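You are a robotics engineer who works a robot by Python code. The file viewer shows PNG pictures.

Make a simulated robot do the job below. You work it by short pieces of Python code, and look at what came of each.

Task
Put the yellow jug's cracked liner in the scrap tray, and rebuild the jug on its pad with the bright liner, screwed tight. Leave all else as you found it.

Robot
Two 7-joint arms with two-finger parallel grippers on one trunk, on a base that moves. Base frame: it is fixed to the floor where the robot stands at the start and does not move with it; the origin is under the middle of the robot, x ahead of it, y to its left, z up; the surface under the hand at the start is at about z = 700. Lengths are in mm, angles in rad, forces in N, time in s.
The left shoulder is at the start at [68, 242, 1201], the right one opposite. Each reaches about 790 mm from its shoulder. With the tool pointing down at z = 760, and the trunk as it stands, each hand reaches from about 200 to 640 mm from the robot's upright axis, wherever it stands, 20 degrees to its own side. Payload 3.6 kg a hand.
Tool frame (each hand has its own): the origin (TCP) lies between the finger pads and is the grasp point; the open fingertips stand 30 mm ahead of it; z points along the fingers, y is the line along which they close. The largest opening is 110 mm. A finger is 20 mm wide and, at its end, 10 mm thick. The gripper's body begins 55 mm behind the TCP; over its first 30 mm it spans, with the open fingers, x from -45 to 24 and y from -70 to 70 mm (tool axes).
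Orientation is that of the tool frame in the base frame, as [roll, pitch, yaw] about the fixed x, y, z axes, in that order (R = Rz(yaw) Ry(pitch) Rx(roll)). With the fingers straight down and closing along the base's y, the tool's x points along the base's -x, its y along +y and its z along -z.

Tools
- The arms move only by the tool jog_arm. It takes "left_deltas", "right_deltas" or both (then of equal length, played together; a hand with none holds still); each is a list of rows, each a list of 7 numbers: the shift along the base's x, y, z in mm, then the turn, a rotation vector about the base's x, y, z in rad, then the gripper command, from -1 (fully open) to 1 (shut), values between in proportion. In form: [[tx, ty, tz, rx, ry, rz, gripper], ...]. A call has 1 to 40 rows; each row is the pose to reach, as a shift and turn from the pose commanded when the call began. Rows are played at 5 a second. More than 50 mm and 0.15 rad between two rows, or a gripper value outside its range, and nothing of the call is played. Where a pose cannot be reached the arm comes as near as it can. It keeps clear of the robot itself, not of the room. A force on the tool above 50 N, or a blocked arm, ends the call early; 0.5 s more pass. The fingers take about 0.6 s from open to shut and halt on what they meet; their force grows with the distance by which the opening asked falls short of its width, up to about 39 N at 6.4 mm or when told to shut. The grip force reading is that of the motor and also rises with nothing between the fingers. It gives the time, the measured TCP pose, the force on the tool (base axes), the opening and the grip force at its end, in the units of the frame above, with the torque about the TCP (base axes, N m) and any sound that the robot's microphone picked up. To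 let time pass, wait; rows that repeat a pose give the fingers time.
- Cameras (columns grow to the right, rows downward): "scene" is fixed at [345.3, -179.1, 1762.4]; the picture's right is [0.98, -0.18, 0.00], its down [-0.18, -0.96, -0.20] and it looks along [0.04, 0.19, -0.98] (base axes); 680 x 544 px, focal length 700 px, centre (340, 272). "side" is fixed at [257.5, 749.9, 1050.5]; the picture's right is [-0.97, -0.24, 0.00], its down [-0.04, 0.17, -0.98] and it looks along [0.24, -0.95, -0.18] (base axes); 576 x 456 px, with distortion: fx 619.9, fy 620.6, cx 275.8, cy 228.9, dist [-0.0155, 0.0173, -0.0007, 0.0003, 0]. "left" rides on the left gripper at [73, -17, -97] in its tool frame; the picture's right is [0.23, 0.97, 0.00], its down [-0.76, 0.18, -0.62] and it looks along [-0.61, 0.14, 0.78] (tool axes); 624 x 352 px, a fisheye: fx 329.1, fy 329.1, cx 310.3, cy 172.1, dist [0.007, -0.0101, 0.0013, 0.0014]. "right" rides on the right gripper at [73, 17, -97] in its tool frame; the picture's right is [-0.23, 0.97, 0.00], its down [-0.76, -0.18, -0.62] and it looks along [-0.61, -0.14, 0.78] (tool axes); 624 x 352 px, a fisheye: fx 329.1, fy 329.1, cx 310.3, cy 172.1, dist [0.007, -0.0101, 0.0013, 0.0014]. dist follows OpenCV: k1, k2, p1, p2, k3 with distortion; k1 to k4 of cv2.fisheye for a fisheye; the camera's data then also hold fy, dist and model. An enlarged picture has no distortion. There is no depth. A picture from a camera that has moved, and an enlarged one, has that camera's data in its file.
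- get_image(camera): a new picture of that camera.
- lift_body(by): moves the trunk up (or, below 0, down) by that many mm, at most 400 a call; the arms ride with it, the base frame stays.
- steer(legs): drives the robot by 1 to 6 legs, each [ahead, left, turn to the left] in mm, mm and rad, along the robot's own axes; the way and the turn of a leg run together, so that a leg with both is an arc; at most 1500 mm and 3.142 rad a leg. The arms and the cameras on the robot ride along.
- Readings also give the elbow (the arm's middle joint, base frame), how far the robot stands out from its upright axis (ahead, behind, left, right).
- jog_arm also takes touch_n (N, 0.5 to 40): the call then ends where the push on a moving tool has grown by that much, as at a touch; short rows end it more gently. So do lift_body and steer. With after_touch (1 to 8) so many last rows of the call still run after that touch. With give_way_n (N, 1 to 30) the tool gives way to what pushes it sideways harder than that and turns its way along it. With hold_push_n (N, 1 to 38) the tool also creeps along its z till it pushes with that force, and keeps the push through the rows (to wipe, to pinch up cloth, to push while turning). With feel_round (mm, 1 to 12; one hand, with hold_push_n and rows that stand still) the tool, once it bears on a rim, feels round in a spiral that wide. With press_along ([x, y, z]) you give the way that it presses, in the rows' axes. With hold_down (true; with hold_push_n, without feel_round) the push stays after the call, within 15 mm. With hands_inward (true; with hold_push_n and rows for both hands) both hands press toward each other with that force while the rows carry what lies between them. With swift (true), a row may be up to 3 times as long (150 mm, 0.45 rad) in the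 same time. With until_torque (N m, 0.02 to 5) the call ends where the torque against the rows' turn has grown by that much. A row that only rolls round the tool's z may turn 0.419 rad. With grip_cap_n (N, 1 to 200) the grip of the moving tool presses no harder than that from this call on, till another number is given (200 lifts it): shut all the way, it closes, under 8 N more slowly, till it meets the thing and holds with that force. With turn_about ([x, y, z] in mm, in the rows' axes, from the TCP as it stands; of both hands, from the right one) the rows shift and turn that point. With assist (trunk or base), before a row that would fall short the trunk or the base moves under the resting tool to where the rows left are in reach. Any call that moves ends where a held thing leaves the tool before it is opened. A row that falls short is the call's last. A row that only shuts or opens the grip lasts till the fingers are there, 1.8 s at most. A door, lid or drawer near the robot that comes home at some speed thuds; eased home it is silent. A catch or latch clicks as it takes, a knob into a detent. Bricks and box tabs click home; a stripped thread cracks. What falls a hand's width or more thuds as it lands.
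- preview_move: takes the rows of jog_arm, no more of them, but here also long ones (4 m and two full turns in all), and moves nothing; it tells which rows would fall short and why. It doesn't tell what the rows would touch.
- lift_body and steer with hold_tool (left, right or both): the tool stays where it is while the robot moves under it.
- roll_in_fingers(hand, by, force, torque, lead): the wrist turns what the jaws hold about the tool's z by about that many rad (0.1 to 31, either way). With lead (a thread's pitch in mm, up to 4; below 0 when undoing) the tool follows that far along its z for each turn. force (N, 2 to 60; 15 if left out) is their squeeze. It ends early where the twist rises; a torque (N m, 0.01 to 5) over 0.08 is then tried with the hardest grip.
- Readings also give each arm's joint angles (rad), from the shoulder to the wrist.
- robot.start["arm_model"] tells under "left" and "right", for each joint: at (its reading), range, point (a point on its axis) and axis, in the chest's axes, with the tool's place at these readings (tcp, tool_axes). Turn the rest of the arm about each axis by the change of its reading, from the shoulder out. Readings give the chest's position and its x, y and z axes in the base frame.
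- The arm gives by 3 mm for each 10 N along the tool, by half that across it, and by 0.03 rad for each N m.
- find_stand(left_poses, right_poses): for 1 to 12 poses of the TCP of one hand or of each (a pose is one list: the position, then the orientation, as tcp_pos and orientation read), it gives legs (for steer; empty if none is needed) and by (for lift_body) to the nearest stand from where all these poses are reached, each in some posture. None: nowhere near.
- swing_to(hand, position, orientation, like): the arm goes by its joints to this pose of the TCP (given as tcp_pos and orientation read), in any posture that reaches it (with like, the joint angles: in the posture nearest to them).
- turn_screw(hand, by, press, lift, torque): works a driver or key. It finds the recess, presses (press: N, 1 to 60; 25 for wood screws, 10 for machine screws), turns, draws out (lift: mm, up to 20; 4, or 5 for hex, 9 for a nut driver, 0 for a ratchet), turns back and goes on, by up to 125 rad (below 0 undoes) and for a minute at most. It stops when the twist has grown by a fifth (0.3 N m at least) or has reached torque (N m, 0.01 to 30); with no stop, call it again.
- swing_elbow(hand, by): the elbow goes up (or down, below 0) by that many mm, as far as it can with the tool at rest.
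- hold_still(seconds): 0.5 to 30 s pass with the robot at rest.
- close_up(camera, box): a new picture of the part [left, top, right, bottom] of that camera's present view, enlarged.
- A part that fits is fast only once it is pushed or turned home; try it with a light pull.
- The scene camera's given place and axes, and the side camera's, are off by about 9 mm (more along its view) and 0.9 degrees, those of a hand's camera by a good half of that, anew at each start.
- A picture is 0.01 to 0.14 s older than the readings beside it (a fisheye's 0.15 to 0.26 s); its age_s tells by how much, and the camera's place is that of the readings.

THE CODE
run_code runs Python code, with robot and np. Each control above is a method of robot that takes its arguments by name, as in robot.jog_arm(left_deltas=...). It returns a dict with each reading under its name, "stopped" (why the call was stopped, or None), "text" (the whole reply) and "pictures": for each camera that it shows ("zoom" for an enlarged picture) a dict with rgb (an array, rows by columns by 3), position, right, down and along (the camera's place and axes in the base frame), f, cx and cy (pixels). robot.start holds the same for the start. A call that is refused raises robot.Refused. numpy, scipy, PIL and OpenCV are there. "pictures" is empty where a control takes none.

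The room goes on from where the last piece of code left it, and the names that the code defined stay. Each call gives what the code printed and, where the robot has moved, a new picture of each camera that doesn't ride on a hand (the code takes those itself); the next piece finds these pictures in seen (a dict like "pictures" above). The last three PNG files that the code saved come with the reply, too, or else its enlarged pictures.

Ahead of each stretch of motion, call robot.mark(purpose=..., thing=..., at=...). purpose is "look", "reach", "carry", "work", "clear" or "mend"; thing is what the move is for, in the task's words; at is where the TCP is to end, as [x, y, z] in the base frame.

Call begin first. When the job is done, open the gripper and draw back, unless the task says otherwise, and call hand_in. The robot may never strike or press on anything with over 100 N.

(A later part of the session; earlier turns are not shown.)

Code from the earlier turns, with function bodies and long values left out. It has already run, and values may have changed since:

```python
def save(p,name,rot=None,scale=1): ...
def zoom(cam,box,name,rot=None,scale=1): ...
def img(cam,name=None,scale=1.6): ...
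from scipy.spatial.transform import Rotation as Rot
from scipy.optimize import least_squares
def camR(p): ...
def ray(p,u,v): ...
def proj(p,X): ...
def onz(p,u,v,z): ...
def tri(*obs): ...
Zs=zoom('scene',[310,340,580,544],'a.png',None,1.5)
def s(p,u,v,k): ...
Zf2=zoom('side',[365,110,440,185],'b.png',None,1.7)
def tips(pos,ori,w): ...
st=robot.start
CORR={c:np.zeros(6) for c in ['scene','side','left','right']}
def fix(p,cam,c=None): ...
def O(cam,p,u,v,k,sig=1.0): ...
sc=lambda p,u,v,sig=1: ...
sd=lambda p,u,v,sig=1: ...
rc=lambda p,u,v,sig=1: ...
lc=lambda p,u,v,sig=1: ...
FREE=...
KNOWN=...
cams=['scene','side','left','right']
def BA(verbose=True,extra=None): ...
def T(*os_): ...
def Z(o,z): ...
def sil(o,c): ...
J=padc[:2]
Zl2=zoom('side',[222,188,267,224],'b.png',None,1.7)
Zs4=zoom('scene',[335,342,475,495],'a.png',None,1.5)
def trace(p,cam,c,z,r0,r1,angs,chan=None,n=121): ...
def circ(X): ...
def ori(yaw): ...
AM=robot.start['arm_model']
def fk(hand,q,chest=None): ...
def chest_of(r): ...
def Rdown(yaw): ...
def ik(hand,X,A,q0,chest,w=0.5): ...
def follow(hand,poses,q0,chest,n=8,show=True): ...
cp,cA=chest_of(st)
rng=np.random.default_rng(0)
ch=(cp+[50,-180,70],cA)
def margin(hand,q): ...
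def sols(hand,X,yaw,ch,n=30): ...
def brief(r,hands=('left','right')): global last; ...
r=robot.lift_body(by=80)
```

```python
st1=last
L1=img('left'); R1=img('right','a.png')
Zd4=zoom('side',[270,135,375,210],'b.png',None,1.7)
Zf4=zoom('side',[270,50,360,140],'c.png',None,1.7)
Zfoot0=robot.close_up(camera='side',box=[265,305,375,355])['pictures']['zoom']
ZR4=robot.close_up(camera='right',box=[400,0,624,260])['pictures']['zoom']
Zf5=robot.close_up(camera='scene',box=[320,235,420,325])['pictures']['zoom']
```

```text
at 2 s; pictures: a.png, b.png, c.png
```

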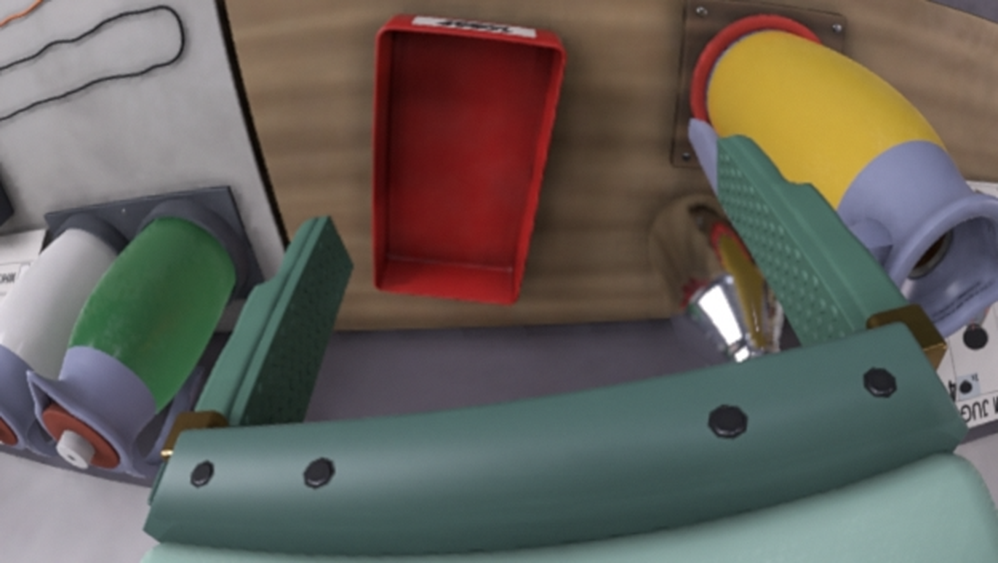

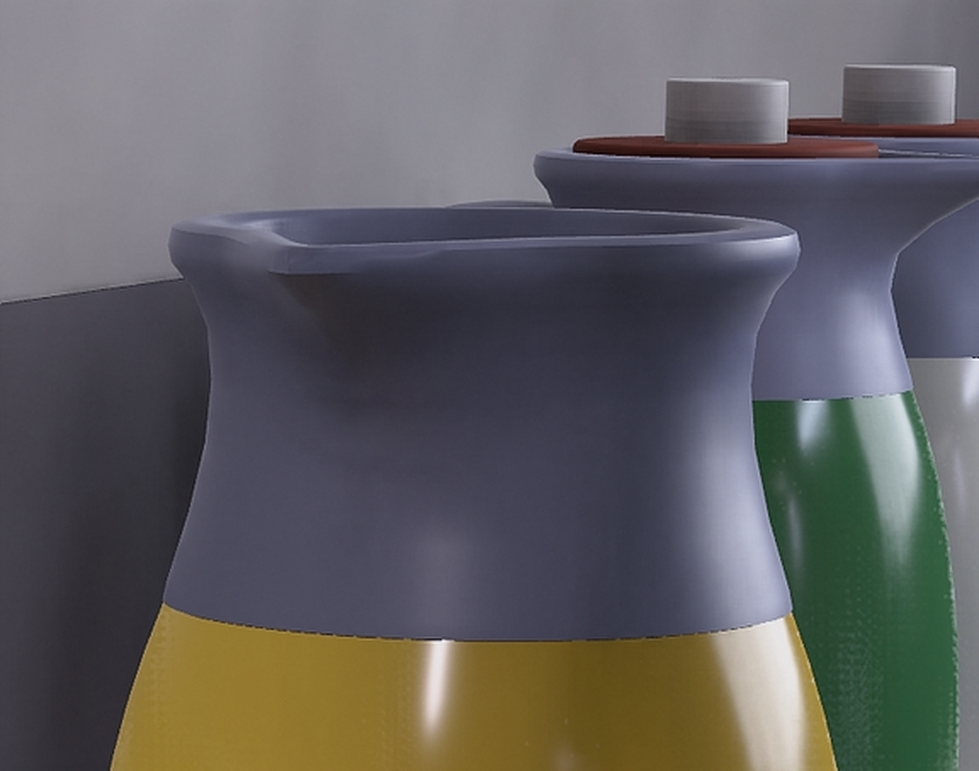

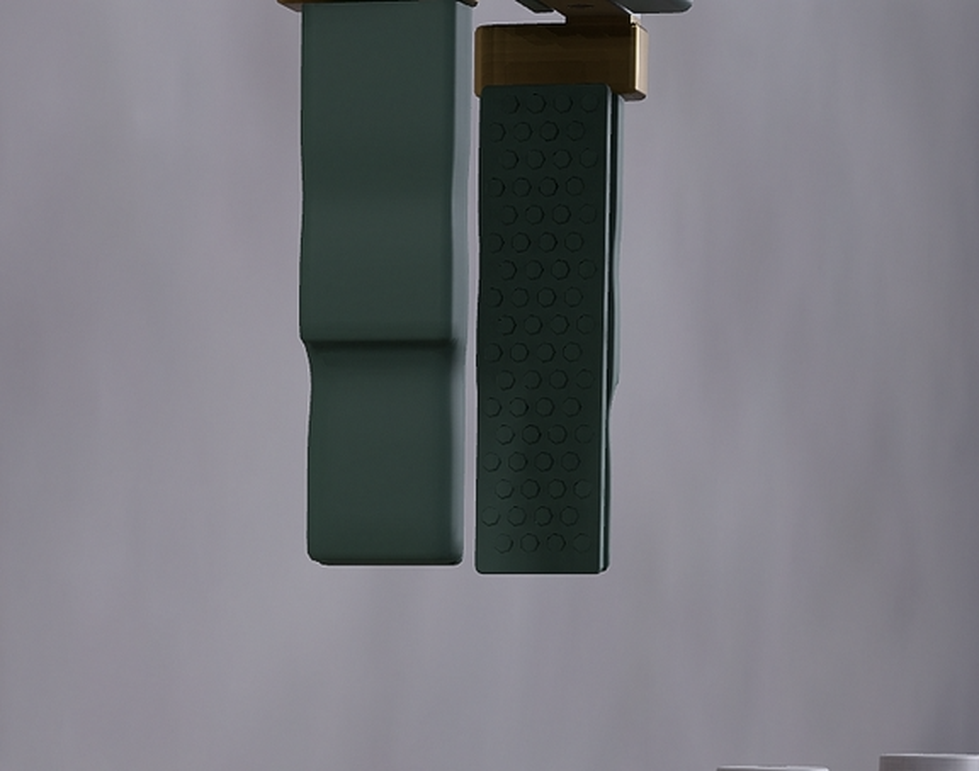

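```python
print('green spout',T(O('right',R1,27,372,1.6),sd(Zf2,263,403)))
print('rim',sil(sd(Zd4,170,243),J),sil(sd(Zd4,800,246),J),sil(sd(Zd4,163,602),J),sil(sd(Zd4,793,612),J))
print('spout',T(sc(Zs4,506,28),sd(Zd4,280,272)))
TL1=tips(st1['left_tcp_pos'],st1['left_orientation'],109.8)
KNOWN+=[(TL1[(-1,-1,0)],sd(Zf4,475,573)),(TL1[(-1,1,0)],sd(Zf4,600,574)),(TL1[(1,-1,10)],sd(Zf4,307,563,2)),(TL1[(1,1,10)],sd(Zf4,453,564,2))]
FREE['sp'].append(sd(Zd4,280,272,2))
r=robot.steer(legs=[[45,-180,0]]); brief(r); print(r['chest position'],r['robot x, y, heading'])
st2=r
L2=img('left','a.png'); R2=img('right','b.png')
```

```text
green spout (array([ 391.54, -841.99,  985.47]), [0.8, 0.8])
rim (52.2, 997.6) (-53.9, 997.8) (53.0, 936.4) (-54.3, 936.0)
spout (array([ 447.52, -135.28,  997.35]), [1.9, 1.9])
t 3.3 stopped: None
  left [456.0, -212.6, 1091.0] [3.139, 0.0, 3.14] F [-0.2, 0.3, 0.4] T [-0.03, 0.01, -0.02] w 109.8 g 0.1 q [ 1.9   0.09 -1.86  1.62  2.27 -1.55  1.92]
  right [362.5, -622.8, 1071.1] [3.14, -0.004, 3.138] F [0.3, 0.9, -0.5] T [-0.02, 0.0, 0.02] w 109.8 g 0.0 q [-0.03  2.06 -0.32  2.14 -1.64  1.14 -3.01]
[72.0, -177.9, 1284.2] [46.1, -180.4, -0.006]
at 3 s; pictures: scene, side, a.png, b.png
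```

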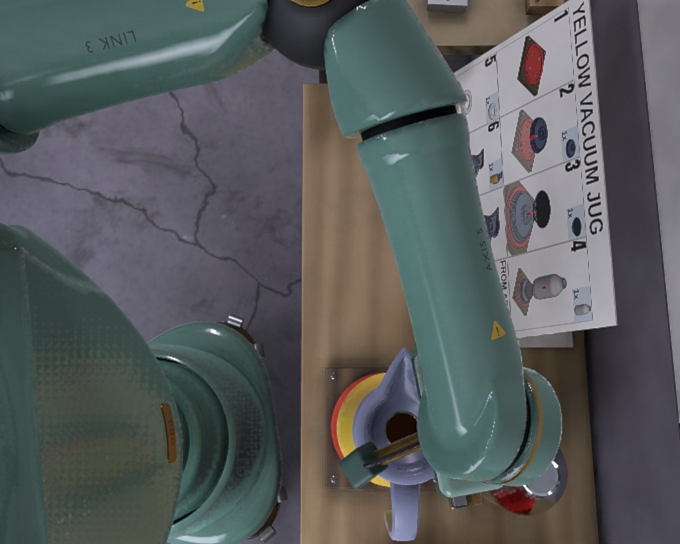

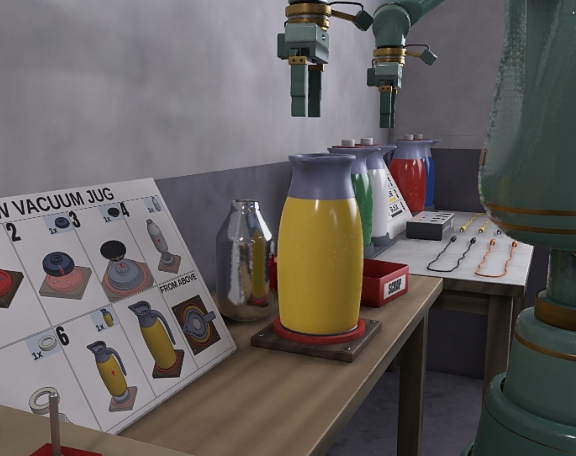

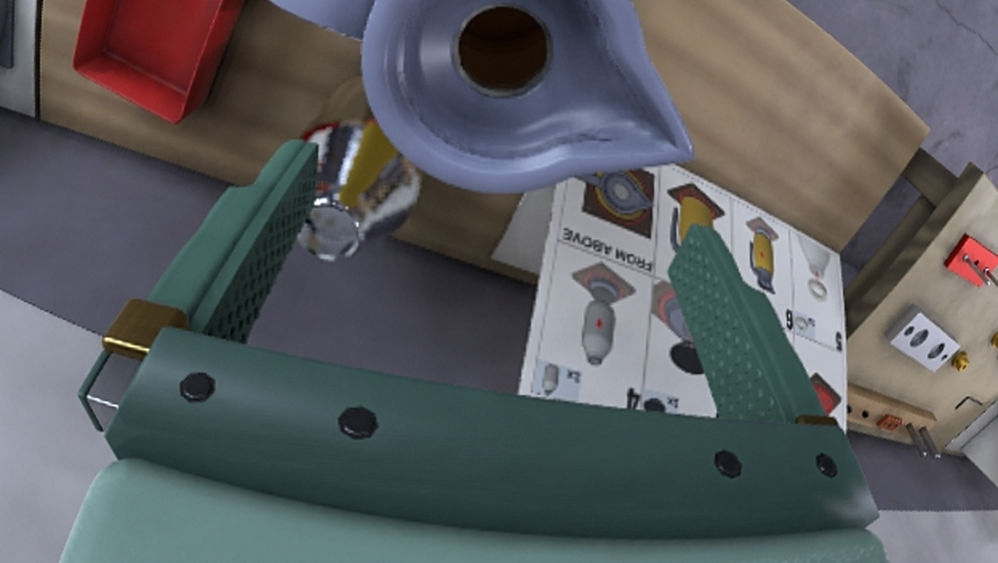

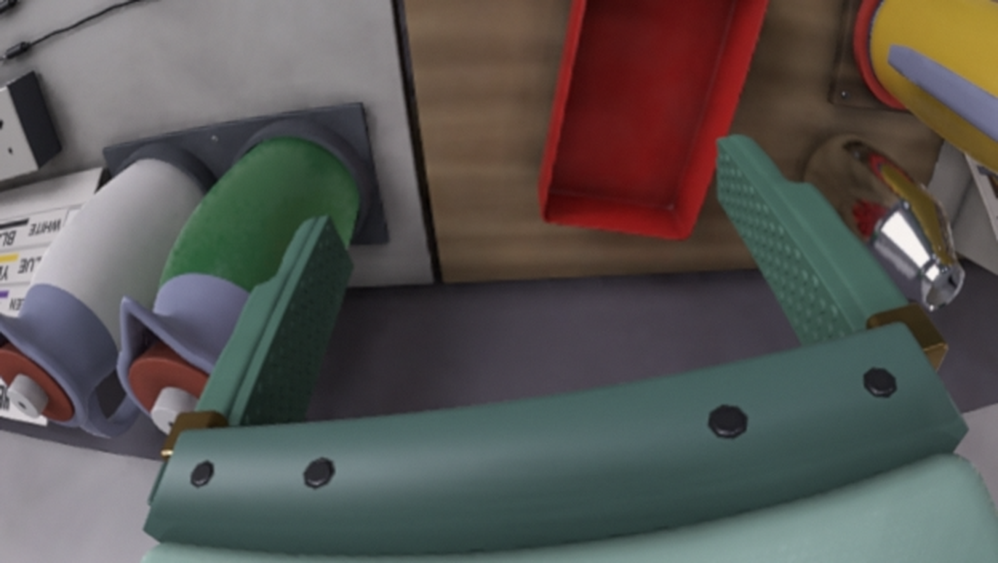

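```python
ZL4=zoom('left',[215,0,445,130],'a.png',None,1.6)
ZR5=zoom('right',[490,0,624,205],'b.png',None,1.6)
Zf6=zoom('side',[270,50,360,140],'c.png',None,1.7)
X=trace(L2,'left',J,997,49,58,np.radians(np.arange(-85,25,8)),lambda v:v[:,2]-v[:,0]); print(np.hypot(X[:,0]-J[0],X[:,1]-J[1]))
X=trace(ZL4,'left',J,950,15,21,np.radians(np.arange(0,360,15)),lambda v:v[:,2]); print(circ(X))
TL2=tips(st2['left_tcp_pos'],st2['left_orientation'],109.8)
for k in [(-1,-1,0),(-1,1,0),(1,-1,10),(1,1,10)]: print(k,proj(fix(Zf6,'side'),TL2[k])*1.7)
```

```text
[49.45 49.67 49.6  50.28 50.88 51.1  51.32 51.62 52.22 52.45 52.82 53.35 54.1  54.92]
(array([ 434.42, -220.41,   17.5 ]), array([-0.04, -1.66, -3.04, -1.26, -1.7 ,  1.55, -0.21,  0.64,  2.58,  1.75,  0.44, -0.53, -1.19,  0.02, -0.25, -0.32, -0.05,  0.51, -0.84, -0.15,  0.45,
        1.52,  2.65,  2.66]))
(-1, -1, 0) [[423.11 571.99]]
(-1, 1, 0) [[526.12 572.09]]
(1, -1, 10) [[283.17 563.57]]
(1, 1, 10) [[398.55 563.63]]
at 3 s; pictures: a.png, b.png, c.png
```

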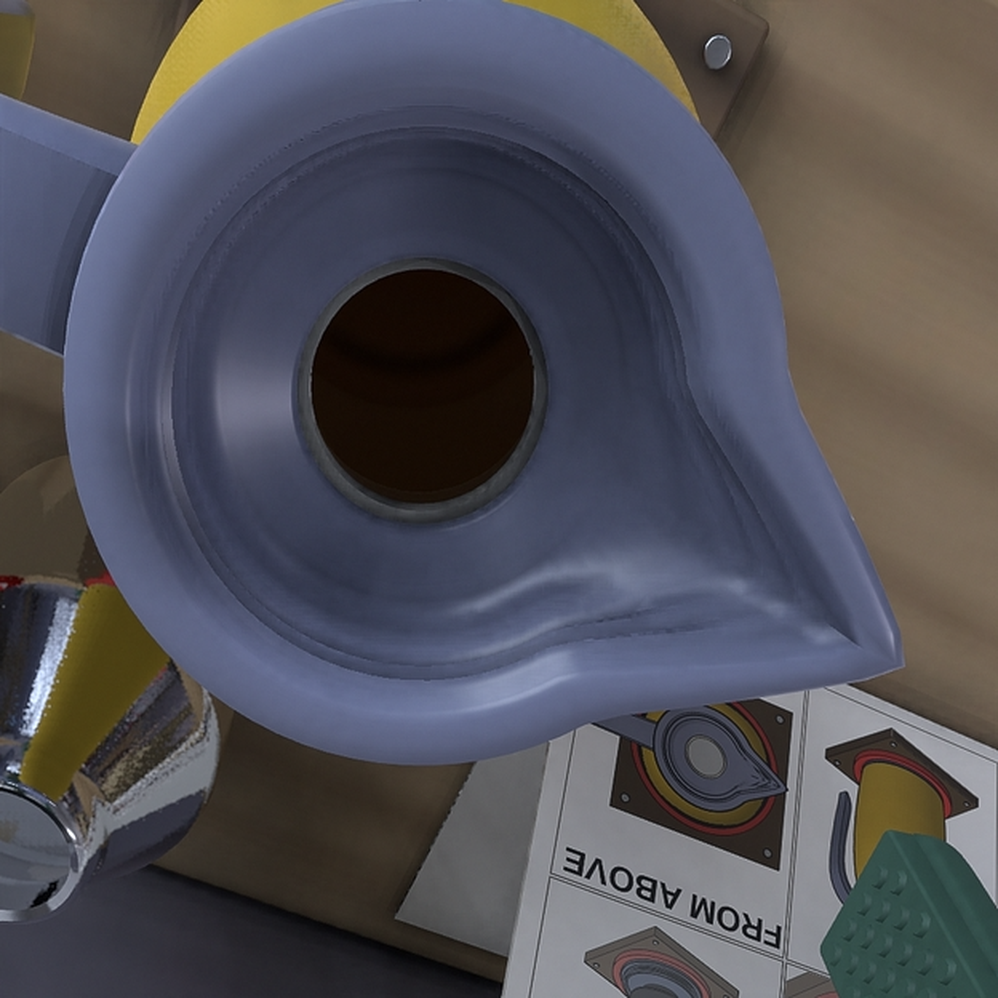

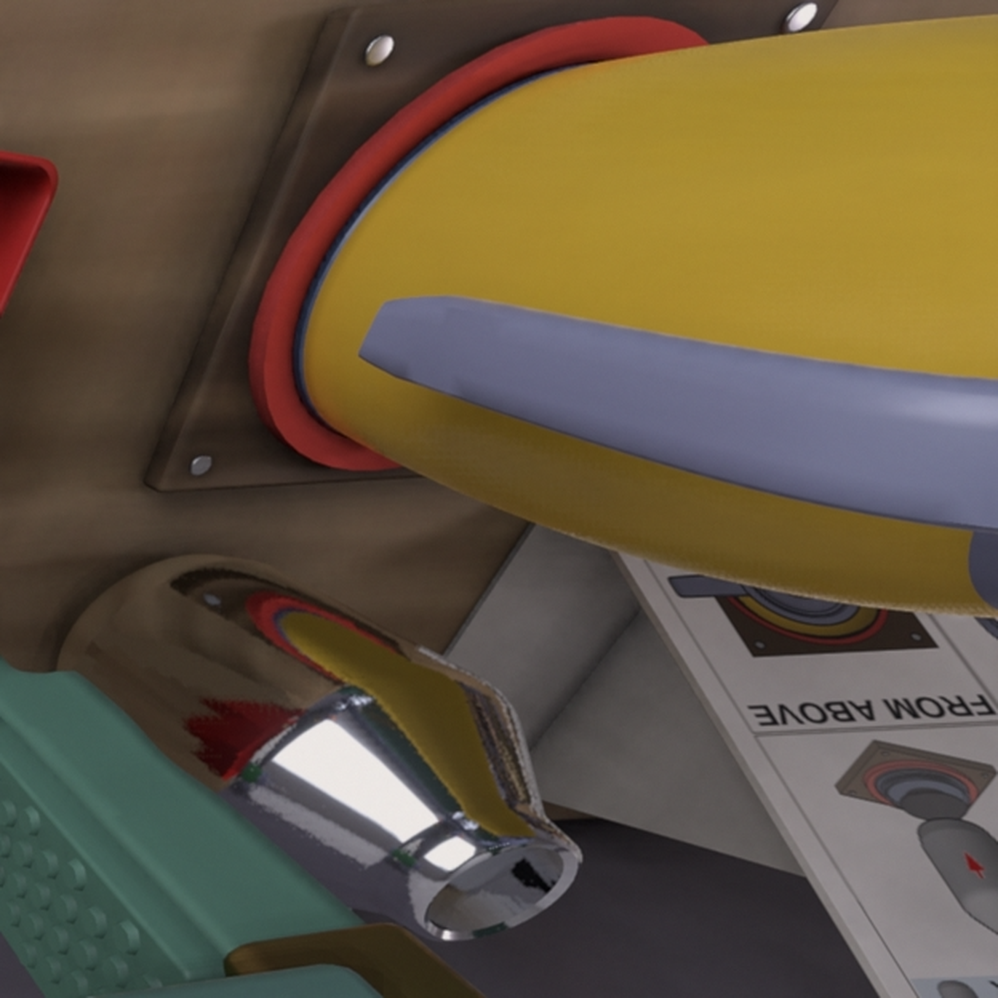

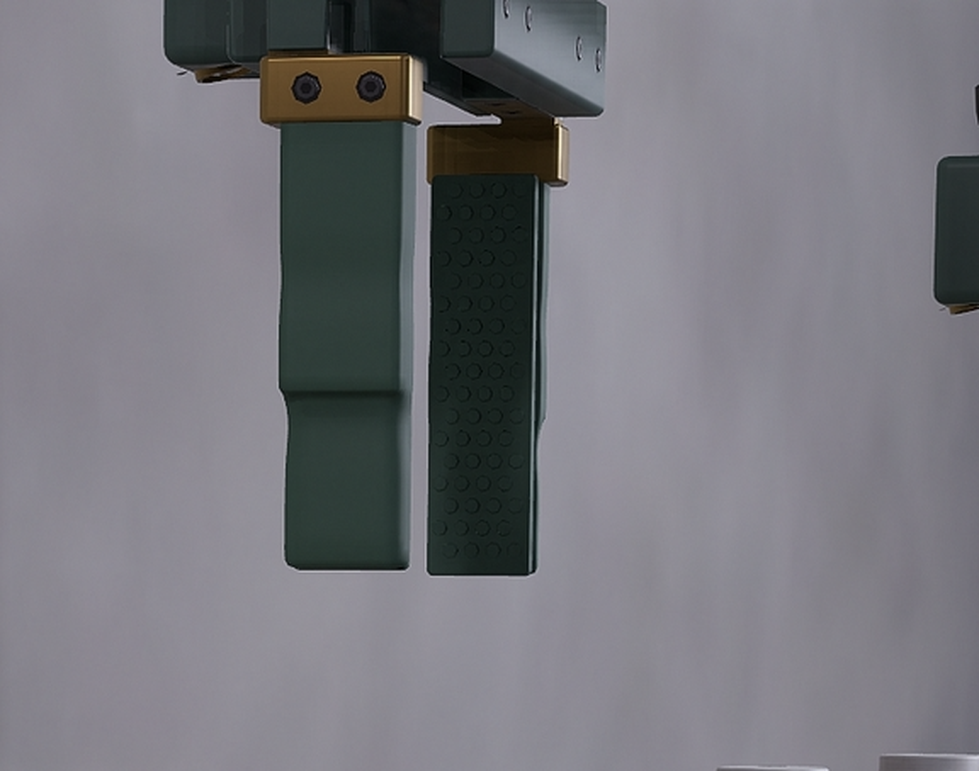

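```python
l6=lambda p,u,v,sig=1:O('left',p,u,v,1.6,sig)
r6=lambda p,u,v,sig=1:O('right',p,u,v,1.6,sig)
FREE['S1']+=[l6(ZL4,718,52,2),r6(ZR5,801,17,3)]
FREE['S3']+=[r6(ZR5,379,50,3)]; FREE['S4']+=[r6(ZR5,201,465,3)]
FREE['sp']+=[l6(ZL4,903,662,4)]
KNOWN+=[(TL2[(-1,-1,0)],sd(Zf6,427,574)),(TL2[(-1,1,0)],sd(Zf6,529,575)),(TL2[(1,-1,10)],sd(Zf6,285,568,2)),(TL2[(1,1,10)],sd(Zf6,401,569,2))]
rimL=[l6(ZL4,*q) for q in [(64,380),(75,500),(120,600),(200,690),(300,745),(420,765),(520,745),(78,275),(135,145),(230,50),(600,37),(700,120),(760,230)]]
rimS=[sc(Zs4,*q) for q in [(790,480),(770,590),(700,700),(600,748),(520,762),(430,745),(760,350),(700,277)]]
rimD=[sd(Zd4,170,243),sd(Zd4,800,246)]
def rimres(P,C):
    c=np.mean([P[n] for n in['S1','S2','S3','S4']],0)[:2]; out=[]
    for o in rimL+rimS:
        X=onz(fix(o[1],o[0],C[o[0]]),o[2],o[3],997.5); out.append(np.linalg.norm(X[:2]-c)-53.05)
    for o in rimD:
        oo,d=ray(fix(o[1],o[0],C[o[0]]),o[2],o[3]); n=np.array([-d[1],d[0]]);n/=np.linalg.norm(n); out.append(abs((oo[:2]-c)@n)-53.05)
    return np.array(out)/0.7
print(circ(np.array([Z(o,997.5) for o in rimL])))
print(circ(np.array([Z(o,997.5) for o in rimS])))
P=BA(extra=rimres)
print(rimres(P,CORR)*.7)
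padc=np.mean([P[n] for n in['S1','S2','S3','S4']],0); J=padc[:2]; print('pad',padc)
print(circ(np.array([Z(o,997.5) for o in rimL]))[0],circ(np.array([Z(o,997.5) for o in rimS]))[0])
print('liner top',T(sc(Zs,872,560),sd(Zl2,503,275),r6(ZR5,497,887),O('left',L2,329,231,1.6)))
hb=T(r6(ZR5,385,303),sc(Zs,281,700)); print('handle bottom',hb,np.linalg.norm(hb[0][:2]-J))
sdir=(P['sp'][:2]-J)/np.linalg.norm(P['sp'][:2]-J); print('spout dir',np.degrees(np.arctan2(sdir[1],sdir[0])))
for q in [(372,328),(430,345),(550,375),(700,410),(850,445),(990,475)]:
    o=r6(ZR5,*q); oo,d=ray(fix(o[1],o[0]),o[2],o[3]); n=np.array([-sdir[1],sdir[0],0]); t=((np.r_[J,0]-oo)@n)/(d@n); X=oo+t*d
    print(q,np.linalg.norm(X[:2]-J).round(1),X[2].round(1))
```

```text
(array([ 433.81, -218.32,   53.52]), array([-0.89,  0.03,  0.25,  0.47,  0.23, -0.06, -1.08, -0.75, -0.09,  0.22,  0.17,  0.26, -0.23]))
(array([ 430.55, -221.23,   52.96]), array([-0.1 , -0.2 ,  0.93, -0.37,  0.07,  0.01,  0.6 , -0.17]))
[('S1', 'scene', 0.66), ('S1', 'side', 0.09), ('S1', 'right', 0.2), ('S1', 'left', 0.86), ('S1', 'right', 4.37), ('S2', 'scene', 0.31), ('S2', 'side', 0.23), ('S2', 'left', 0.18), ('S3', 'scene', 0.23), ('S3', 'side', 0.33), ('S3', 'side', 0.16), ('S3', 'right', 0.28), ('S3', 'right', 3.98), ('S4', 'scene', 0.13), ('S4', 'right', 0.22), ('S4', 'right', 4.58), ('l1', 'side', 0.24), ('l1', 'right', 0.02), ('l2', 'side', 0.26), ('l2', 'right', 0.01), ('l3', 'side', 0.34), ('l3', 'right', 0.03), ('l4', 'side', 0.36), ('l4', 'right', 0.02), ('c1', 'scene', 0.29), ('c1', 'left', 0.08), ('c1', 'side', 0.97), ('c2', 'scene', 0.39), ('c2', 'left', 0.09), ('tc', 'side', 0.65), ('tc', 'right', 0.33), ('rp', 'scene', 0.18), ('rp', 'left', 0.06), ('gb', 'scene', 0.43), ('gb', 'left', 0.14), ('sp', 'scene', 0.16),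 ('sp', 'left', 2.38), ('sp', 'side', 1.68), ('sp', 'left', 0.44), ('K', 'side', 0.54), ('K', 'side', 0.81), ('K', 'side', 0.42), ('K', 'side', 1.21), ('K', 'side', 0.83), ('K', 'side', 0.38), ('K', 'side', 0.4), ('K', 'scene', 2.99), ('K', 'scene', 2.97), ('K', 'right', 0.58), ('K', 'right', 1.21), ('K', 'right', 0.36), ('K', 'right', 0.58), ('K', 'left', 0.8), ('K', 'left', 0.33), ('K', 'left', 0.43), ('K', 'left', 1.06), ('K', 'side', 0.75), ('K', 'side', 0.86), ('K', 'side', 0.89), ('K', 'side', 0.7), ('K', 'side', 0.42), ('K', 'side', 0.25), ('K', 'side', 0.26), ('K', 'side', 0.53)]
scene [ 7.44 10.05 19.89] [ 0.05  1.23 -0.44]
side [-0.44 -1.88 -2.55] [ 0.61 -0.28 -0.22]
left [-5.92 -3.14 -1.13] [ 0.18  0.6  -0.48]
right [-6.94 -0.71  3.46] [-0.01  0.05  0.02]
S1 [ 374.79 -135.97  717.42]
S2 [ 516.59 -160.92  717.44]
S3 [ 349.79 -278.09  717.41]
S4 [ 491.57 -303.04  717.42]
l1 [ 343.25 -426.21  744.85]
l2 [ 343.1  -425.58  715.16]
l3 [ 308.09 -518.86  744.84]
l4 [ 308.05 -518.94  715.13]
c1 [ 544.18 -123.03  705.2 ]
c2 [ 548.14 -114.59  712.39]
tc [ 230.82 -684.02  699.88]
rp [535.42 370.15 807.63]
gb [601.99 367.22 815.53]
sp [ 447.23 -133.62  998.12]
[-1.57 -0.49 -0.03  0.53  0.7   0.83  0.12 -1.5  -0.84 -0.44  0.2   0.62  0.47 -0.46 -0.51  0.78 -0.34  0.24  0.32  0.31 -0.35 -0.78  1.01]
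pad [ 433.18 -219.5   717.42]
[ 433.56 -218.52   53.31] [ 432.69 -219.41   53.2 ]
liner top (array([ 582.6 , -296.83,  913.68]), [2.8, 1.1, 1.8, 1.6])
handle bottom (array([ 405.3 , -321.48,  814.6 ]), [0.1, 0.1]) 105.71639462318554
spout dir 80.70908080011925
(372, 328) 89.4 796.2
(430, 345) 93.6 825.6
(550, 375) 96.2 869.9
(700, 410) 96.8 910.8
(850, 445) 97.2 943.0
(990, 475) 95.8 965.9
at 3 s; pictures: none, as the robot has not moved
```

```python
Zh=zoom('scene',[375,480,440,544],'a.png',None,1.5)
Zh2=zoom('right',[535,10,624,110],'b.png',None,1.6)
save(ZR4,'c.png',None,1.6)
```

```text
at 3 s; pictures: a.png, b.png, c.png
```

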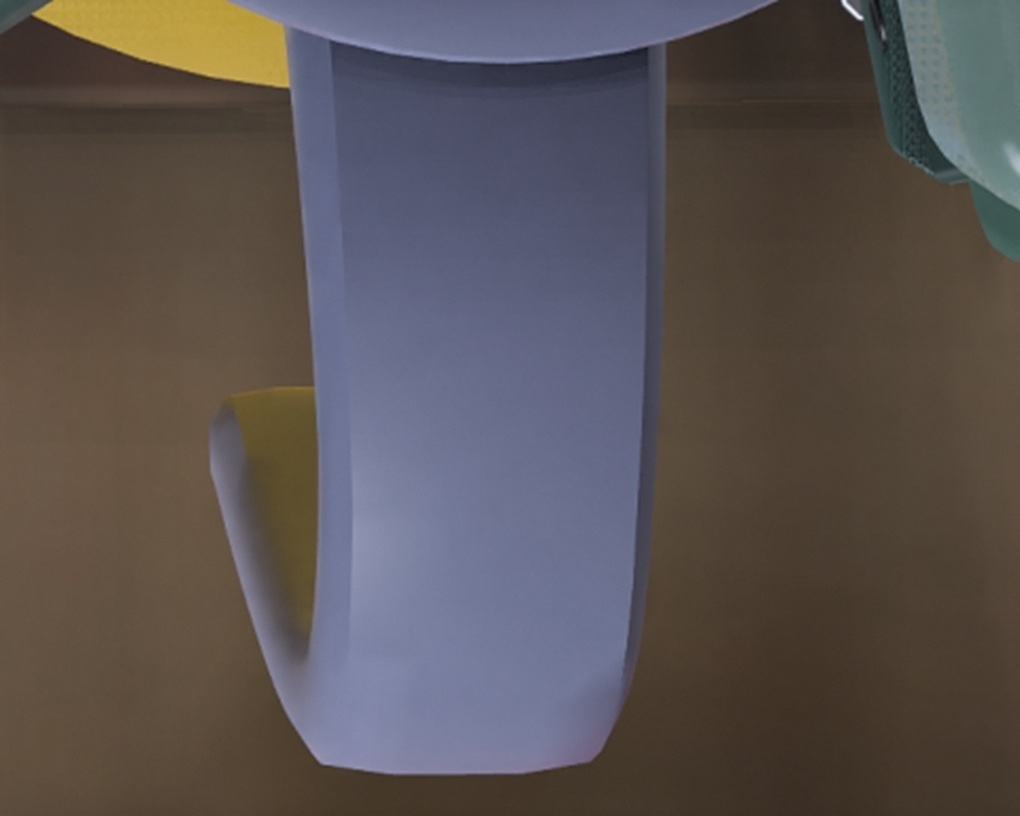

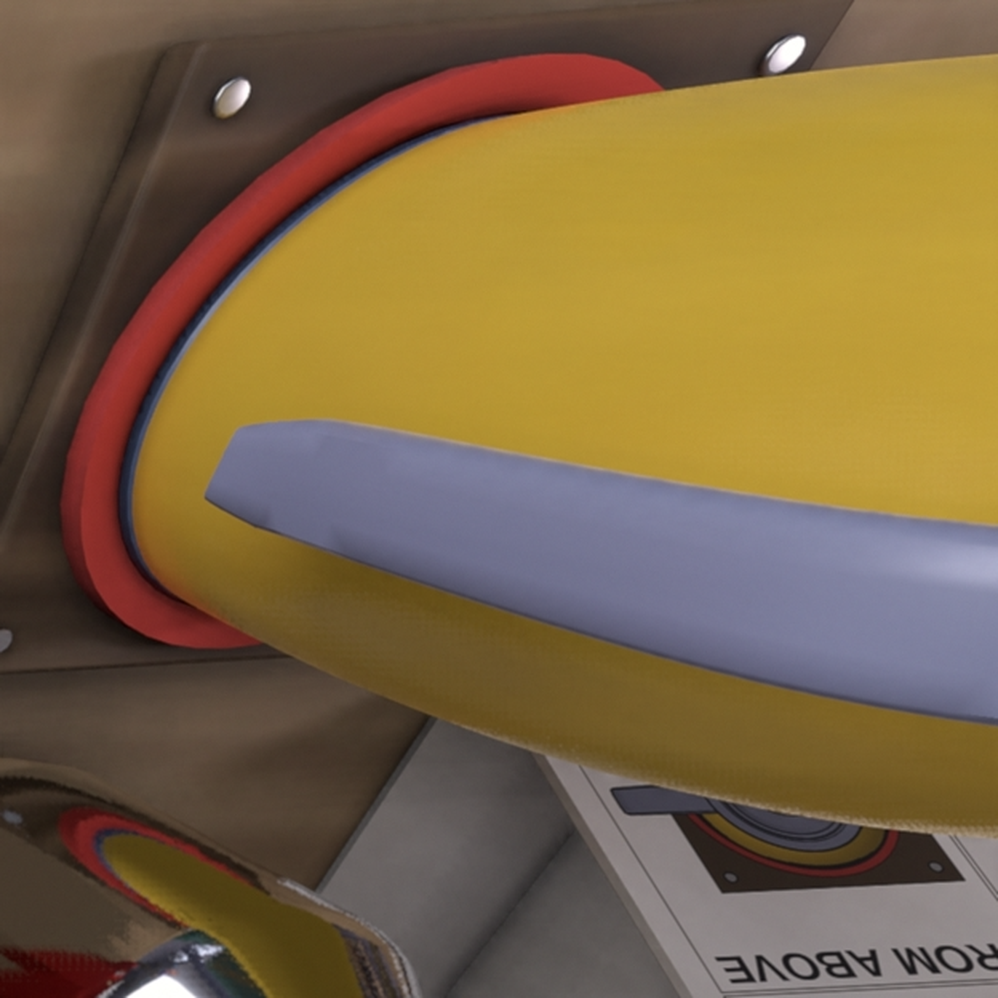

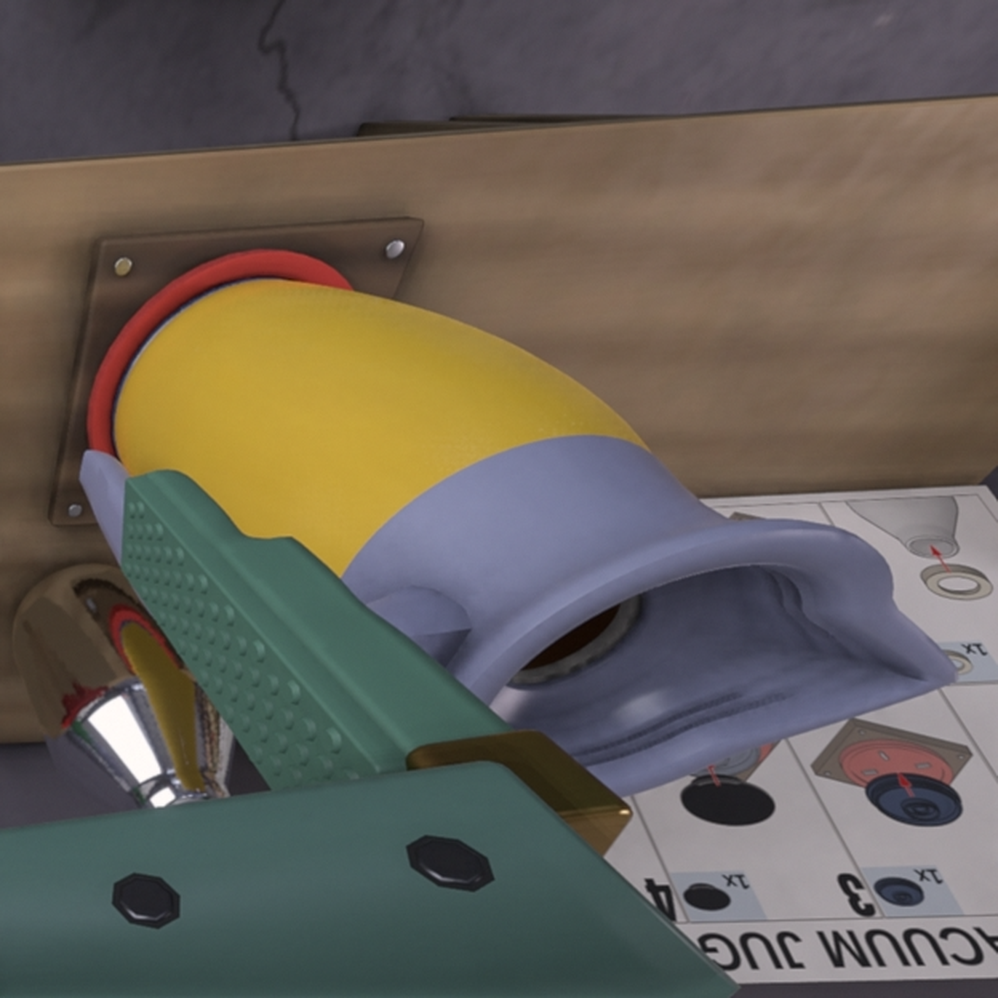

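```python
def vkey(p): return tuple(np.round(p['position'],1))
VC={}
def fixv(p,cam,C=None,V=None):
    c=(CORR if C is None else C)[cam]
    if cam in('left','right'):
        v=(VC if V is None else V).get(vkey(p))
        if v is not None: c=c+v
    return fix(p,cam,c)
def BA2(circles=(),verbose=True):
    names=list(FREE)
    allobs=[o for n in names for o in FREE[n]]+[o for _,o in KNOWN]+[o for c in circles for o in c['obs']]
    views=sorted({vkey(o[1]) for o in allobs if o[0] in('left','right')})
    x0=np.concatenate([CORR[c] for c in cams]+[VC.get(v,np.zeros(6)) for v in views]+[tri(*[(fix(o[1],o[0]),o[2],o[3]) for o in FREE[n]])[0] for n in names]+[np.array(c['x0'],float) for c in circles])
    nv=len(views); b=24+6*nv; b2=b+3*len(names)
    cache={}
    for o in allobs:
        oo,d=ray(o[1],o[2],o[3]); R=camR(o[1]); cache[id(o)]=(oo,R,R.T@d)
    def res(x,lab=None):
        C={c:x[6*i:6*i+6] for i,c in enumerate(cams)}
        V={v:x[24+6*i:30+6*i] for i,v in enumerate(views)}
        P={n:x[b+3*i:b+3+3*i] for i,n in enumerate(names)}
        r=[]; rc_={}
        def rr(o,useV=True):
            oo,R,dc=cache[id(o)]; k=(o[0],vkey(o[1]) if useV and o[0] in('left','right') else None)
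            if k not in rc_:
                c=C[o[0]]+(V[k[1]] if k[1] else 0); rc_[k]=(c[:3],Rot.from_rotvec(c[3:]).as_matrix())
            t,M=rc_[k]; return oo+R@t,R@(M@dc)
        def one(X,o,nm,useV=True,base=.15):
            oo,d=rr(o,useV); v=X-oo; dist=np.linalg.norm(v)
            e=v-d*(v@d); r.extend(e/(o[4]*np.hypot(base,0.0005*dist)))
            if lab is not None: lab.append((nm,o[0][:2],round(float(np.linalg.norm(e)),1)))
        for n in names:
            for o in FREE[n]: one(P[n],o,n)
        for X,o in KNOWN: one(X,o,'K',False,.15 if o[0] in('left','right') else .8)
        for c in cams:
            k=1 if c in('scene','side') else .55
            r.extend(C[c][:3]/(np.array([5,5,8])*k)); r.extend(C[c][3:]/(0.0105*k))
        for v in views: r.extend(V[v][:3]/0.7); r.extend(V[v][3:]/0.002)
        zs=[P[n][2] for n in['S1','S2','S3','S4']]; r.extend((np.array(zs)-np.mean(zs))/0.1)
        r.extend((P['S1']+P['S4']-P['S2']-P['S3'])/0.1)
        r.append((np.linalg.norm(P['S1']-P['S4'])-np.linalg.norm(P['S2']-P['S3']))/0.1)
        r.append((P['l1'][2]-P['l3'][2])/.2); r.append((P['l2'][2]-P['l4'][2])/.2)
        pc=np.mean([P[n] for n in['S1','S2','S3','S4']],0)[:2]
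        for i,c in enumerate(circles):
            cx=x[b2+4*i:b2+4*i+4]; ee=[]
            if c.get('onpad'): r.extend((cx[:2]-pc)/c['onpad'])
            for o in c['obs']:
                oo,d=rr(o)
                if o[0]=='side':
                    n=np.array([-d[1],d[0]]);n/=np.linalg.norm(n); e=abs((oo[:2]-cx[:2])@n)-cx[3]
                    t=((cx[:2]-oo[:2])@d[:2])/(d[:2]@d[:2]); r.append((oo[2]+t*d[2]-cx[2])/1.)
                else:
                    X=oo+d*(cx[2]-oo[2])/d[2]; e=np.linalg.norm(X[:2]-cx[:2])-cx[3]
                r.append(e/(0.6*o[4])); ee.append(round(float(e),1))
            if lab is not None: lab.append((c['name'],ee))
        return np.array(r)
    so=least_squares(res,x0,loss='soft_l1',f_scale=2,x_scale=np.concatenate([[1,1,1,.002,.002,.002]]*(4+nv)+[np.ones(3*len(names)+4*len(circles))]),max_nfev=25)
    lab=[];res(so.x,lab)
    for i,c in enumerate(cams): CORR[c]=so.x[6*i:6*i+6]
    for i,v in enumerate(views): VC[v]=so.x[24+6*i:30+6*i]
    P={n:so.x[b+3*i:b+3+3*i] for i,n in enumerate(names)}
    for i,c in enumerate(circles): P[c['name']]=so.x[b2+4*i:b2+4*i+4]; c['x0']=P[c['name']]
    if verbose:
        print([l for l in lab if len(l)==2 or l[2]>0.9])
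        for c in cams: print(c,CORR[c][:3],np.degrees(CORR[c][3:]))
        for v in views: print(np.array(v),VC[v][:3],np.degrees(VC[v][3:]))
    return P
def T(*os_): return tri(*[(fixv(o[1],o[0]),o[2],o[3]) for o in os_])
def Z(o,z): return onz(fixv(o[1],o[0]),o[2],o[3],z)
FREE['S1']+=[r6(ZR4,395,248,2)]; FREE['S3']+=[r6(ZR4,123,266,2)]; FREE['S4']+=[r6(ZR4,75,511,2)]; FREE['sp']+=[r6(ZR4,955,677,4)]
FREE['lt']=[sc(Zs,872,560,2),sd(Zl2,503,275,2),r6(ZR5,497,887,4),O('left',L2,329,231,1.6,5)]
FREE['hb']=[r6(ZR4,83,451,2),r6(Zh2,240,427,2),sc(Zh,222,465,6)]
CIR=[dict(name='rim',obs=rimL+rimS+rimD,x0=[433,-220,997.5,53],onpad=0.7)]
P=BA2(CIR)
padc=np.mean([P[n] for n in['S1','S2','S3','S4']],0); J=padc[:2]; print('pad',padc,'rim',P['rim'],'lt',P['lt'],'hb',P['hb'],np.linalg.norm(P['hb'][:2]-J))
print('liner dist',np.linalg.norm(P['lt'][:2]-J))
sdir=(P['sp'][:2]-J)/np.linalg.norm(P['sp'][:2]-J); print('spout dir',np.degrees(np.arctan2(sdir[1],sdir[0])))
nrm=np.array([-sdir[1],sdir[0]])
for z in (975,950,925,900,875,850,820):
    print(z,[(np.round(-(Z(sc(Zh,*q),z)[:2]-J)@sdir,1),np.round((Z(sc(Zh,*q),z)[:2]-J)@nrm,1)) for q in[(490,100),(457,772),(322,763),(592,761),(275,690),(211,465)]])
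```

```text
[('sp', 'le', 1.6), ('sp', 'si', 1.2), ('sp', 'ri', 1.4), ('lt', 'si', 1.4), ('lt', 'ri', 1.2), ('lt', 'le', 1.2), ('hb', 'sc', 3.7), ('K', 'si', 1.3), ('K', 'sc', 2.7), ('K', 'sc', 2.6), ('K', 'ri', 1.1), ('rim', [-0.8, 0.1, 0.4, 0.7, 0.5, 0.2, -0.7, -0.7, -0.1, 0.1, 0.2, 0.3, -0.1, -0.3, -0.4, 0.8, -0.5, 0.0, -0.0, 0.5, -0.3, -0.4, 0.4])]
scene [ 8.04  9.73 21.96] [-0.02  1.24 -0.23]
side [-0.65 -2.73 -0.34] [ 0.57 -0.25 -0.29]
left [-4.28 -2.76 -1.77] [ 0.24  0.04 -0.2 ]
right [-6.34 -1.07  3.66] [-0.19 -0.18 -0.03]
[ 244.5 -427.2 1088.3] [ 0.35 -0.39 -0.51] [0.09 0.09 0.01]
[ 245.6 -428.1 1167.2] [ 0.26 -0.03 -0.11] [-0.05  0.03 -0.04]
[ 288.3 -605.5 1169.4] [-0.52  0.05  0.21] [-0.02 -0.12 -0.01]
[ 339.2  -50.2 1108.6] [0.64 0.53 0.12] [ 0.    0.09 -0.02]
[ 383.5 -228.4 1188.6] [-0.91 -0.59 -0.21] [ 0.03 -0.07 -0.  ]
pad [ 432.88 -220.36  717.6 ] rim [ 432.59 -219.84  998.38   53.05] lt [ 582.77 -299.66  912.69] hb [ 404.3  -329.    818.31] 112.33310279536299
liner dist 169.56843514010433
spout dir 80.15363400521566
975 [(np.float64(57.9), np.float64(0.0)), (np.float64(110.3), np.float64(4.1)), (np.float64(109.4), np.float64(15.1)), (np.float64(109.6), np.float64(-6.9)), (np.float64(103.8), np.float64(18.8)), (np.float64(86.3), np.float64(23.6))]
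950 [(np.float64(60.5), np.float64(-2.8)), (np.float64(114.5), np.float64(1.5)), (np.float64(113.7), np.float64(12.8)), (np.float64(113.8), np.float64(-9.9)), (np.float64(107.8), np.float64(16.6)), (np.float64(89.8), np.float64(21.6))]
925 [(np.float64(63.0), np.float64(-5.6)), (np.float64(118.8), np.float64(-1.2)), (np.float64(117.9), np.float64(10.5)), (np.float64(118.1), np.float64(-12.9)), (np.float64(111.9), np.float64(14.4)), (np.float64(93.3), np.float64(19.6))]
900 [(np.float64(65.6), np.float64(-8.4)), (np.float64(123.1), np.float64(-3.8)), (np.float64(122.2), np.float64(8.2)), (np.float64(122.3), np.float64(-15.9)), (np.float64(116.0), np.float64(12.3)), (np.float64(96.7), np.float64(17.6))]
875 [(np.float64(68.1), np.float64(-11.2)), (np.float64(127.4), np.float64(-6.5)), (np.float64(126.4), np.float64(5.9)), (np.float64(126.6), np.float64(-18.9)), (np.float64(120.0), np.float64(10.1)), (np.float64(100.2), np.float64(15.6))]
850 [(np.float64(70.7), np.float64(-14.0)), (np.float64(131.6), np.float64(-9.2)), (np.float64(130.7), np.float64(3.6)), (np.float64(130.8), np.float64(-22.0)), (np.float64(124.1), np.float64(7.9)), (np.float64(103.7), np.float64(13.5))]
820 [(np.float64(73.8), np.float64(-17.3)), (np.float64(136.8), np.float64(-12.3)), (np.float64(135.8), np.float64(0.8)), (np.float64(135.9), np.float64(-25.6)), (np.float64(129.0), np.float64(5.3)), (np.float64(107.9), np.float64(11.1))]
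at 3 s; pictures: none, as the robot has not moved
```

```python
def pose(r,h): return np.array(r[h+'_tcp_pos'],float),Rot.from_euler('xyz',r[h+'_orientation']).as_matrix()
def yaw_of(A): return np.arctan2(A[1,0],A[0,0])
def ease(n,a=0.25):
    t=np.linspace(0,1,2001); v=np.minimum(1,np.minimum(t/a,(1-t)/a)); v=0.12+0.88*np.sin(v*np.pi/2)**2
    s_=np.concatenate([[0],np.cumsum((v[1:]+v[:-1])/2)]); s_/=s_[-1]
    return np.interp(np.arange(1,n+1)/n,t,s_)
def path(h,pts,dyaw=0.,g=-1,g0=None,vmax=40,wmax=0.13,n=None,blend=25,yawspan=(0,1),gspan=(0,1),level=True,r=None,tilt=None):
    """rows through waypoints pts (absolute), with rounded corners; turn by dyaw about z; tool ends pointing down"""
    X0,A0=pose(r or last,h); W=[X0]+[np.array(p,float) for p in pts]
    dense=[W[0]]
    for i in range(1,len(W)):
        if i<len(W)-1:
            a,b=W[i]-W[i-1],W[i+1]-W[i]; la,lb=np.linalg.norm(a),np.linalg.norm(b); bl=blend[i-1] if np.iterable(blend) else blend
            p0=W[i]-a/la*min(bl,la*(1 if i==1 else .5)); p1=W[i]+b/lb*min(bl,lb*(1 if i==len(W)-2 else .5))
            for t in np.linspace(0,1,15): dense.append((1-t)**2*p0+2*t*(1-t)*W[i]+t*t*p1)
        else: dense.append(W[i])
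    dense=np.array(dense); sl=np.concatenate([[0],np.cumsum(np.linalg.norm(np.diff(dense,axis=0),axis=1)+1e-9)])
    Aend=Rdown(yaw_of(A0)) if tilt is None else Rot.from_rotvec(tilt).as_matrix()@Rdown(yaw_of(A0))
    lev=Rot.from_matrix(Aend@A0.T).as_rotvec() if level else np.zeros(3)
    g0=g if g0 is None else g0
    def make(n):
        rows=[];Rs=[Rot.identity()]
        for u in ease(n):
            X=np.array([np.interp(u*sl[-1],sl,dense[:,k]) for k in range(3)])
            uy=np.clip((u-yawspan[0])/(yawspan[1]-yawspan[0]),0,1); ug=np.clip((u-gspan[0])/(gspan[1]-gspan[0]),0,1)
            R=Rot.from_rotvec([0,0,dyaw*uy])*Rot.from_rotvec(lev*min(1,u*1.5)); Rs.append(R)
            rows.append([*(X-X0),*R.as_rotvec(),g0+(g-g0)*ug])
        rows=np.array(rows); d=np.linalg.norm(np.diff(np.vstack([np.zeros(3),rows[:,:3]]),axis=0),axis=1).max()
        w=max((Rs[i+1]*Rs[i].inv()).magnitude() for i in range(n))
        return rows,d,w
    if n: return make(n)[0].tolist()
    for m in range(2,60):
        rows,d,w=make(m)
        if d<=vmax and w<=wmax and abs(dyaw)/m<1: return rows.tolist()
    raise Exception('too long')
y0=yaw_of(pose(last,'left')[1]); y0=y0 if y0>0 else y0+2*np.pi
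dy=np.radians(-92)-y0
rows=path('left',[[J[0],J[1],1042]],dyaw=dy,wmax=0.4)
print(len(rows),dy)
print(robot.preview_move(left_deltas=rows)['text'])
print(follow('left',[[0,0,0,np.pi],[J[0],J[1],1042,np.radians(-92)],[J[0],J[1],990,np.radians(-92)],[J[0],J[1],990,np.radians(235)]],last['left_joint angles'],chest_of(last)))
```

```text
16 -4.745702911834783
left hand would fall short: row 11, 12, 13, 14 (row 11: joint 5, 7 at its end (1 is at the shoulder); short by 2.0 mm and 0.995 rad; another posture of the arm reaches the last pose; with assist the robot looks for a place from which the rows are in reach)
left [ 432.88 -220.36 1042.     -1.61] [ 1.8   0.06 -1.9   1.67  2.13 -1.47 -2.76] err 0.0 elbow [ 403.   53. 1322.]
left [ 432.88 -220.36  990.     -1.61] [ 1.69  0.04 -1.96  1.62  2.   -1.4  -2.77] err 0.0 elbow [ 405.   47. 1287.]
left [ 432.88 -220.36  990.      4.1 ] [ 1.7   0.04 -1.96  1.62  2.   -1.4   2.93] err 0.0 elbow [ 405.   47. 1287.]
[array([ 1.8 ,  0.06, -1.9 ,  1.67,  2.13, -1.47, -2.76]), array([ 1.69,  0.04, -1.96,  1.62,  2.  , -1.4 , -2.77]), array([ 1.7 ,  0.04, -1.96,  1.62,  2.  , -1.4 ,  2.93])]
at 3 s; pictures: scene, side
```

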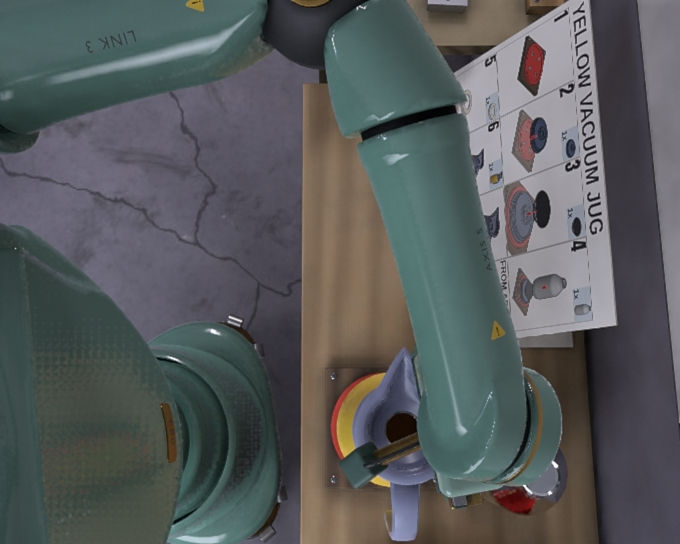

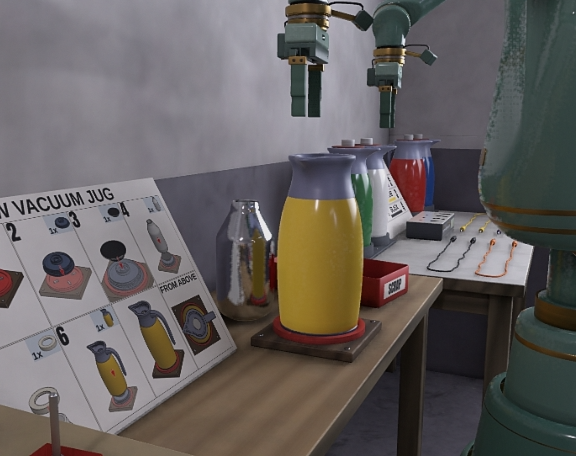

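```python
def unwrap(rows):
    rows=np.array(rows,float); prev=np.zeros(3)
    for r_ in rows:
        v=r_[3:6].copy(); th=np.linalg.norm(v)
        if th>1e-6:
            c=[v/th*(th+k*2*np.pi) for k in(-1,0,1)]; v=min(c,key=lambda x:np.linalg.norm(x-prev))
        r_[3:6]=v; prev=v
    return rows.tolist()
_path=path
def path(*a,**k): return unwrap(_path(*a,**k))
rows=path('left',[[J[0],J[1],1042]],dyaw=dy,wmax=0.4)
print(np.array(rows))
print(robot.preview_move(left_deltas=rows)['text'])
```

```text
[[ -0.3   -0.1   -0.64  -0.     0.    -0.06  -1.  ]
 [ -1.04  -0.35  -2.2   -0.     0.    -0.21  -1.  ]
 [ -2.38  -0.8   -5.04  -0.     0.    -0.49  -1.  ]
 [ -4.15  -1.39  -8.79  -0.     0.    -0.85  -1.  ]
 [ -6.    -2.02 -12.72  -0.     0.    -1.23  -1.  ]
 [ -7.85  -2.64 -16.65  -0.     0.    -1.61  -1.  ]
 [ -9.71  -3.26 -20.57  -0.     0.    -1.99  -1.  ]
 [-11.56  -3.88 -24.5   -0.     0.    -2.37  -1.  ]
 [-13.41  -4.5  -28.43  -0.     0.    -2.75  -1.  ]
 [-15.26  -5.13 -32.35  -0.     0.    -3.13  -1.  ]
 [-17.12  -5.75 -36.28   0.     0.    -3.51  -1.  ]
 [-18.97  -6.37 -40.21   0.     0.01  -3.89  -1.  ]
 [-20.74  -6.96 -43.96   0.     0.01  -4.26  -1.  ]
 [-22.08  -7.41 -46.8    0.     0.01  -4.53  -1.  ]
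 [-22.81  -7.66 -48.36   0.01   0.01  -4.68  -1.  ]
 [-23.12  -7.76 -49.     0.01   0.01  -4.75  -1.  ]]
every row is in reach
at 3 s; pictures: scene, side
```

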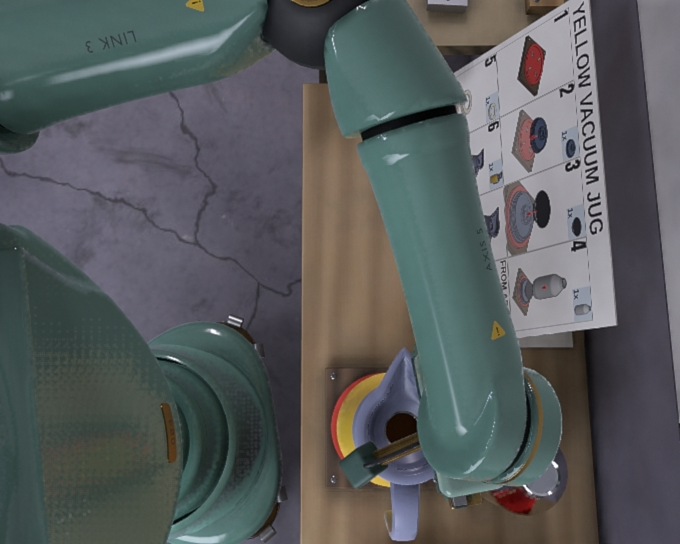

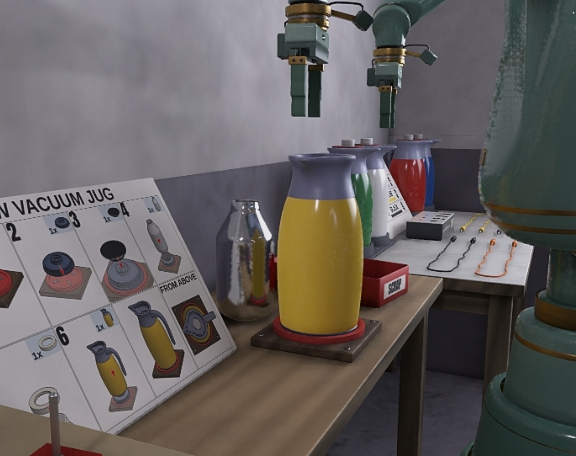

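```python
dy=np.radians(-95)-y0
rows=path('left',[[J[0],J[1],1039]],dyaw=dy,wmax=0.4)
r=robot.jog_arm(left_deltas=rows,swift=True); brief(r,['left']); st3=r
Zg=zoom('side',[275,120,370,190],'a.png',None,1.7)
L3=img('left','b.png')
```

```text
t 6.8 stopped: None
  left [432.7, -221.0, 1038.3] [3.138, -0.001, -1.66] F [-0.3, 1.3, 0.8] T [0.01, -0.03, -0.02] w 109.8 g 0.1 q [ 1.16  0.05 -1.22  1.67  2.05 -2.46 -2.4 ]
   left joints allow a turn about the tool's z of [0.698, -6.283]
at 7 s; pictures: scene, side, a.png, b.png
```

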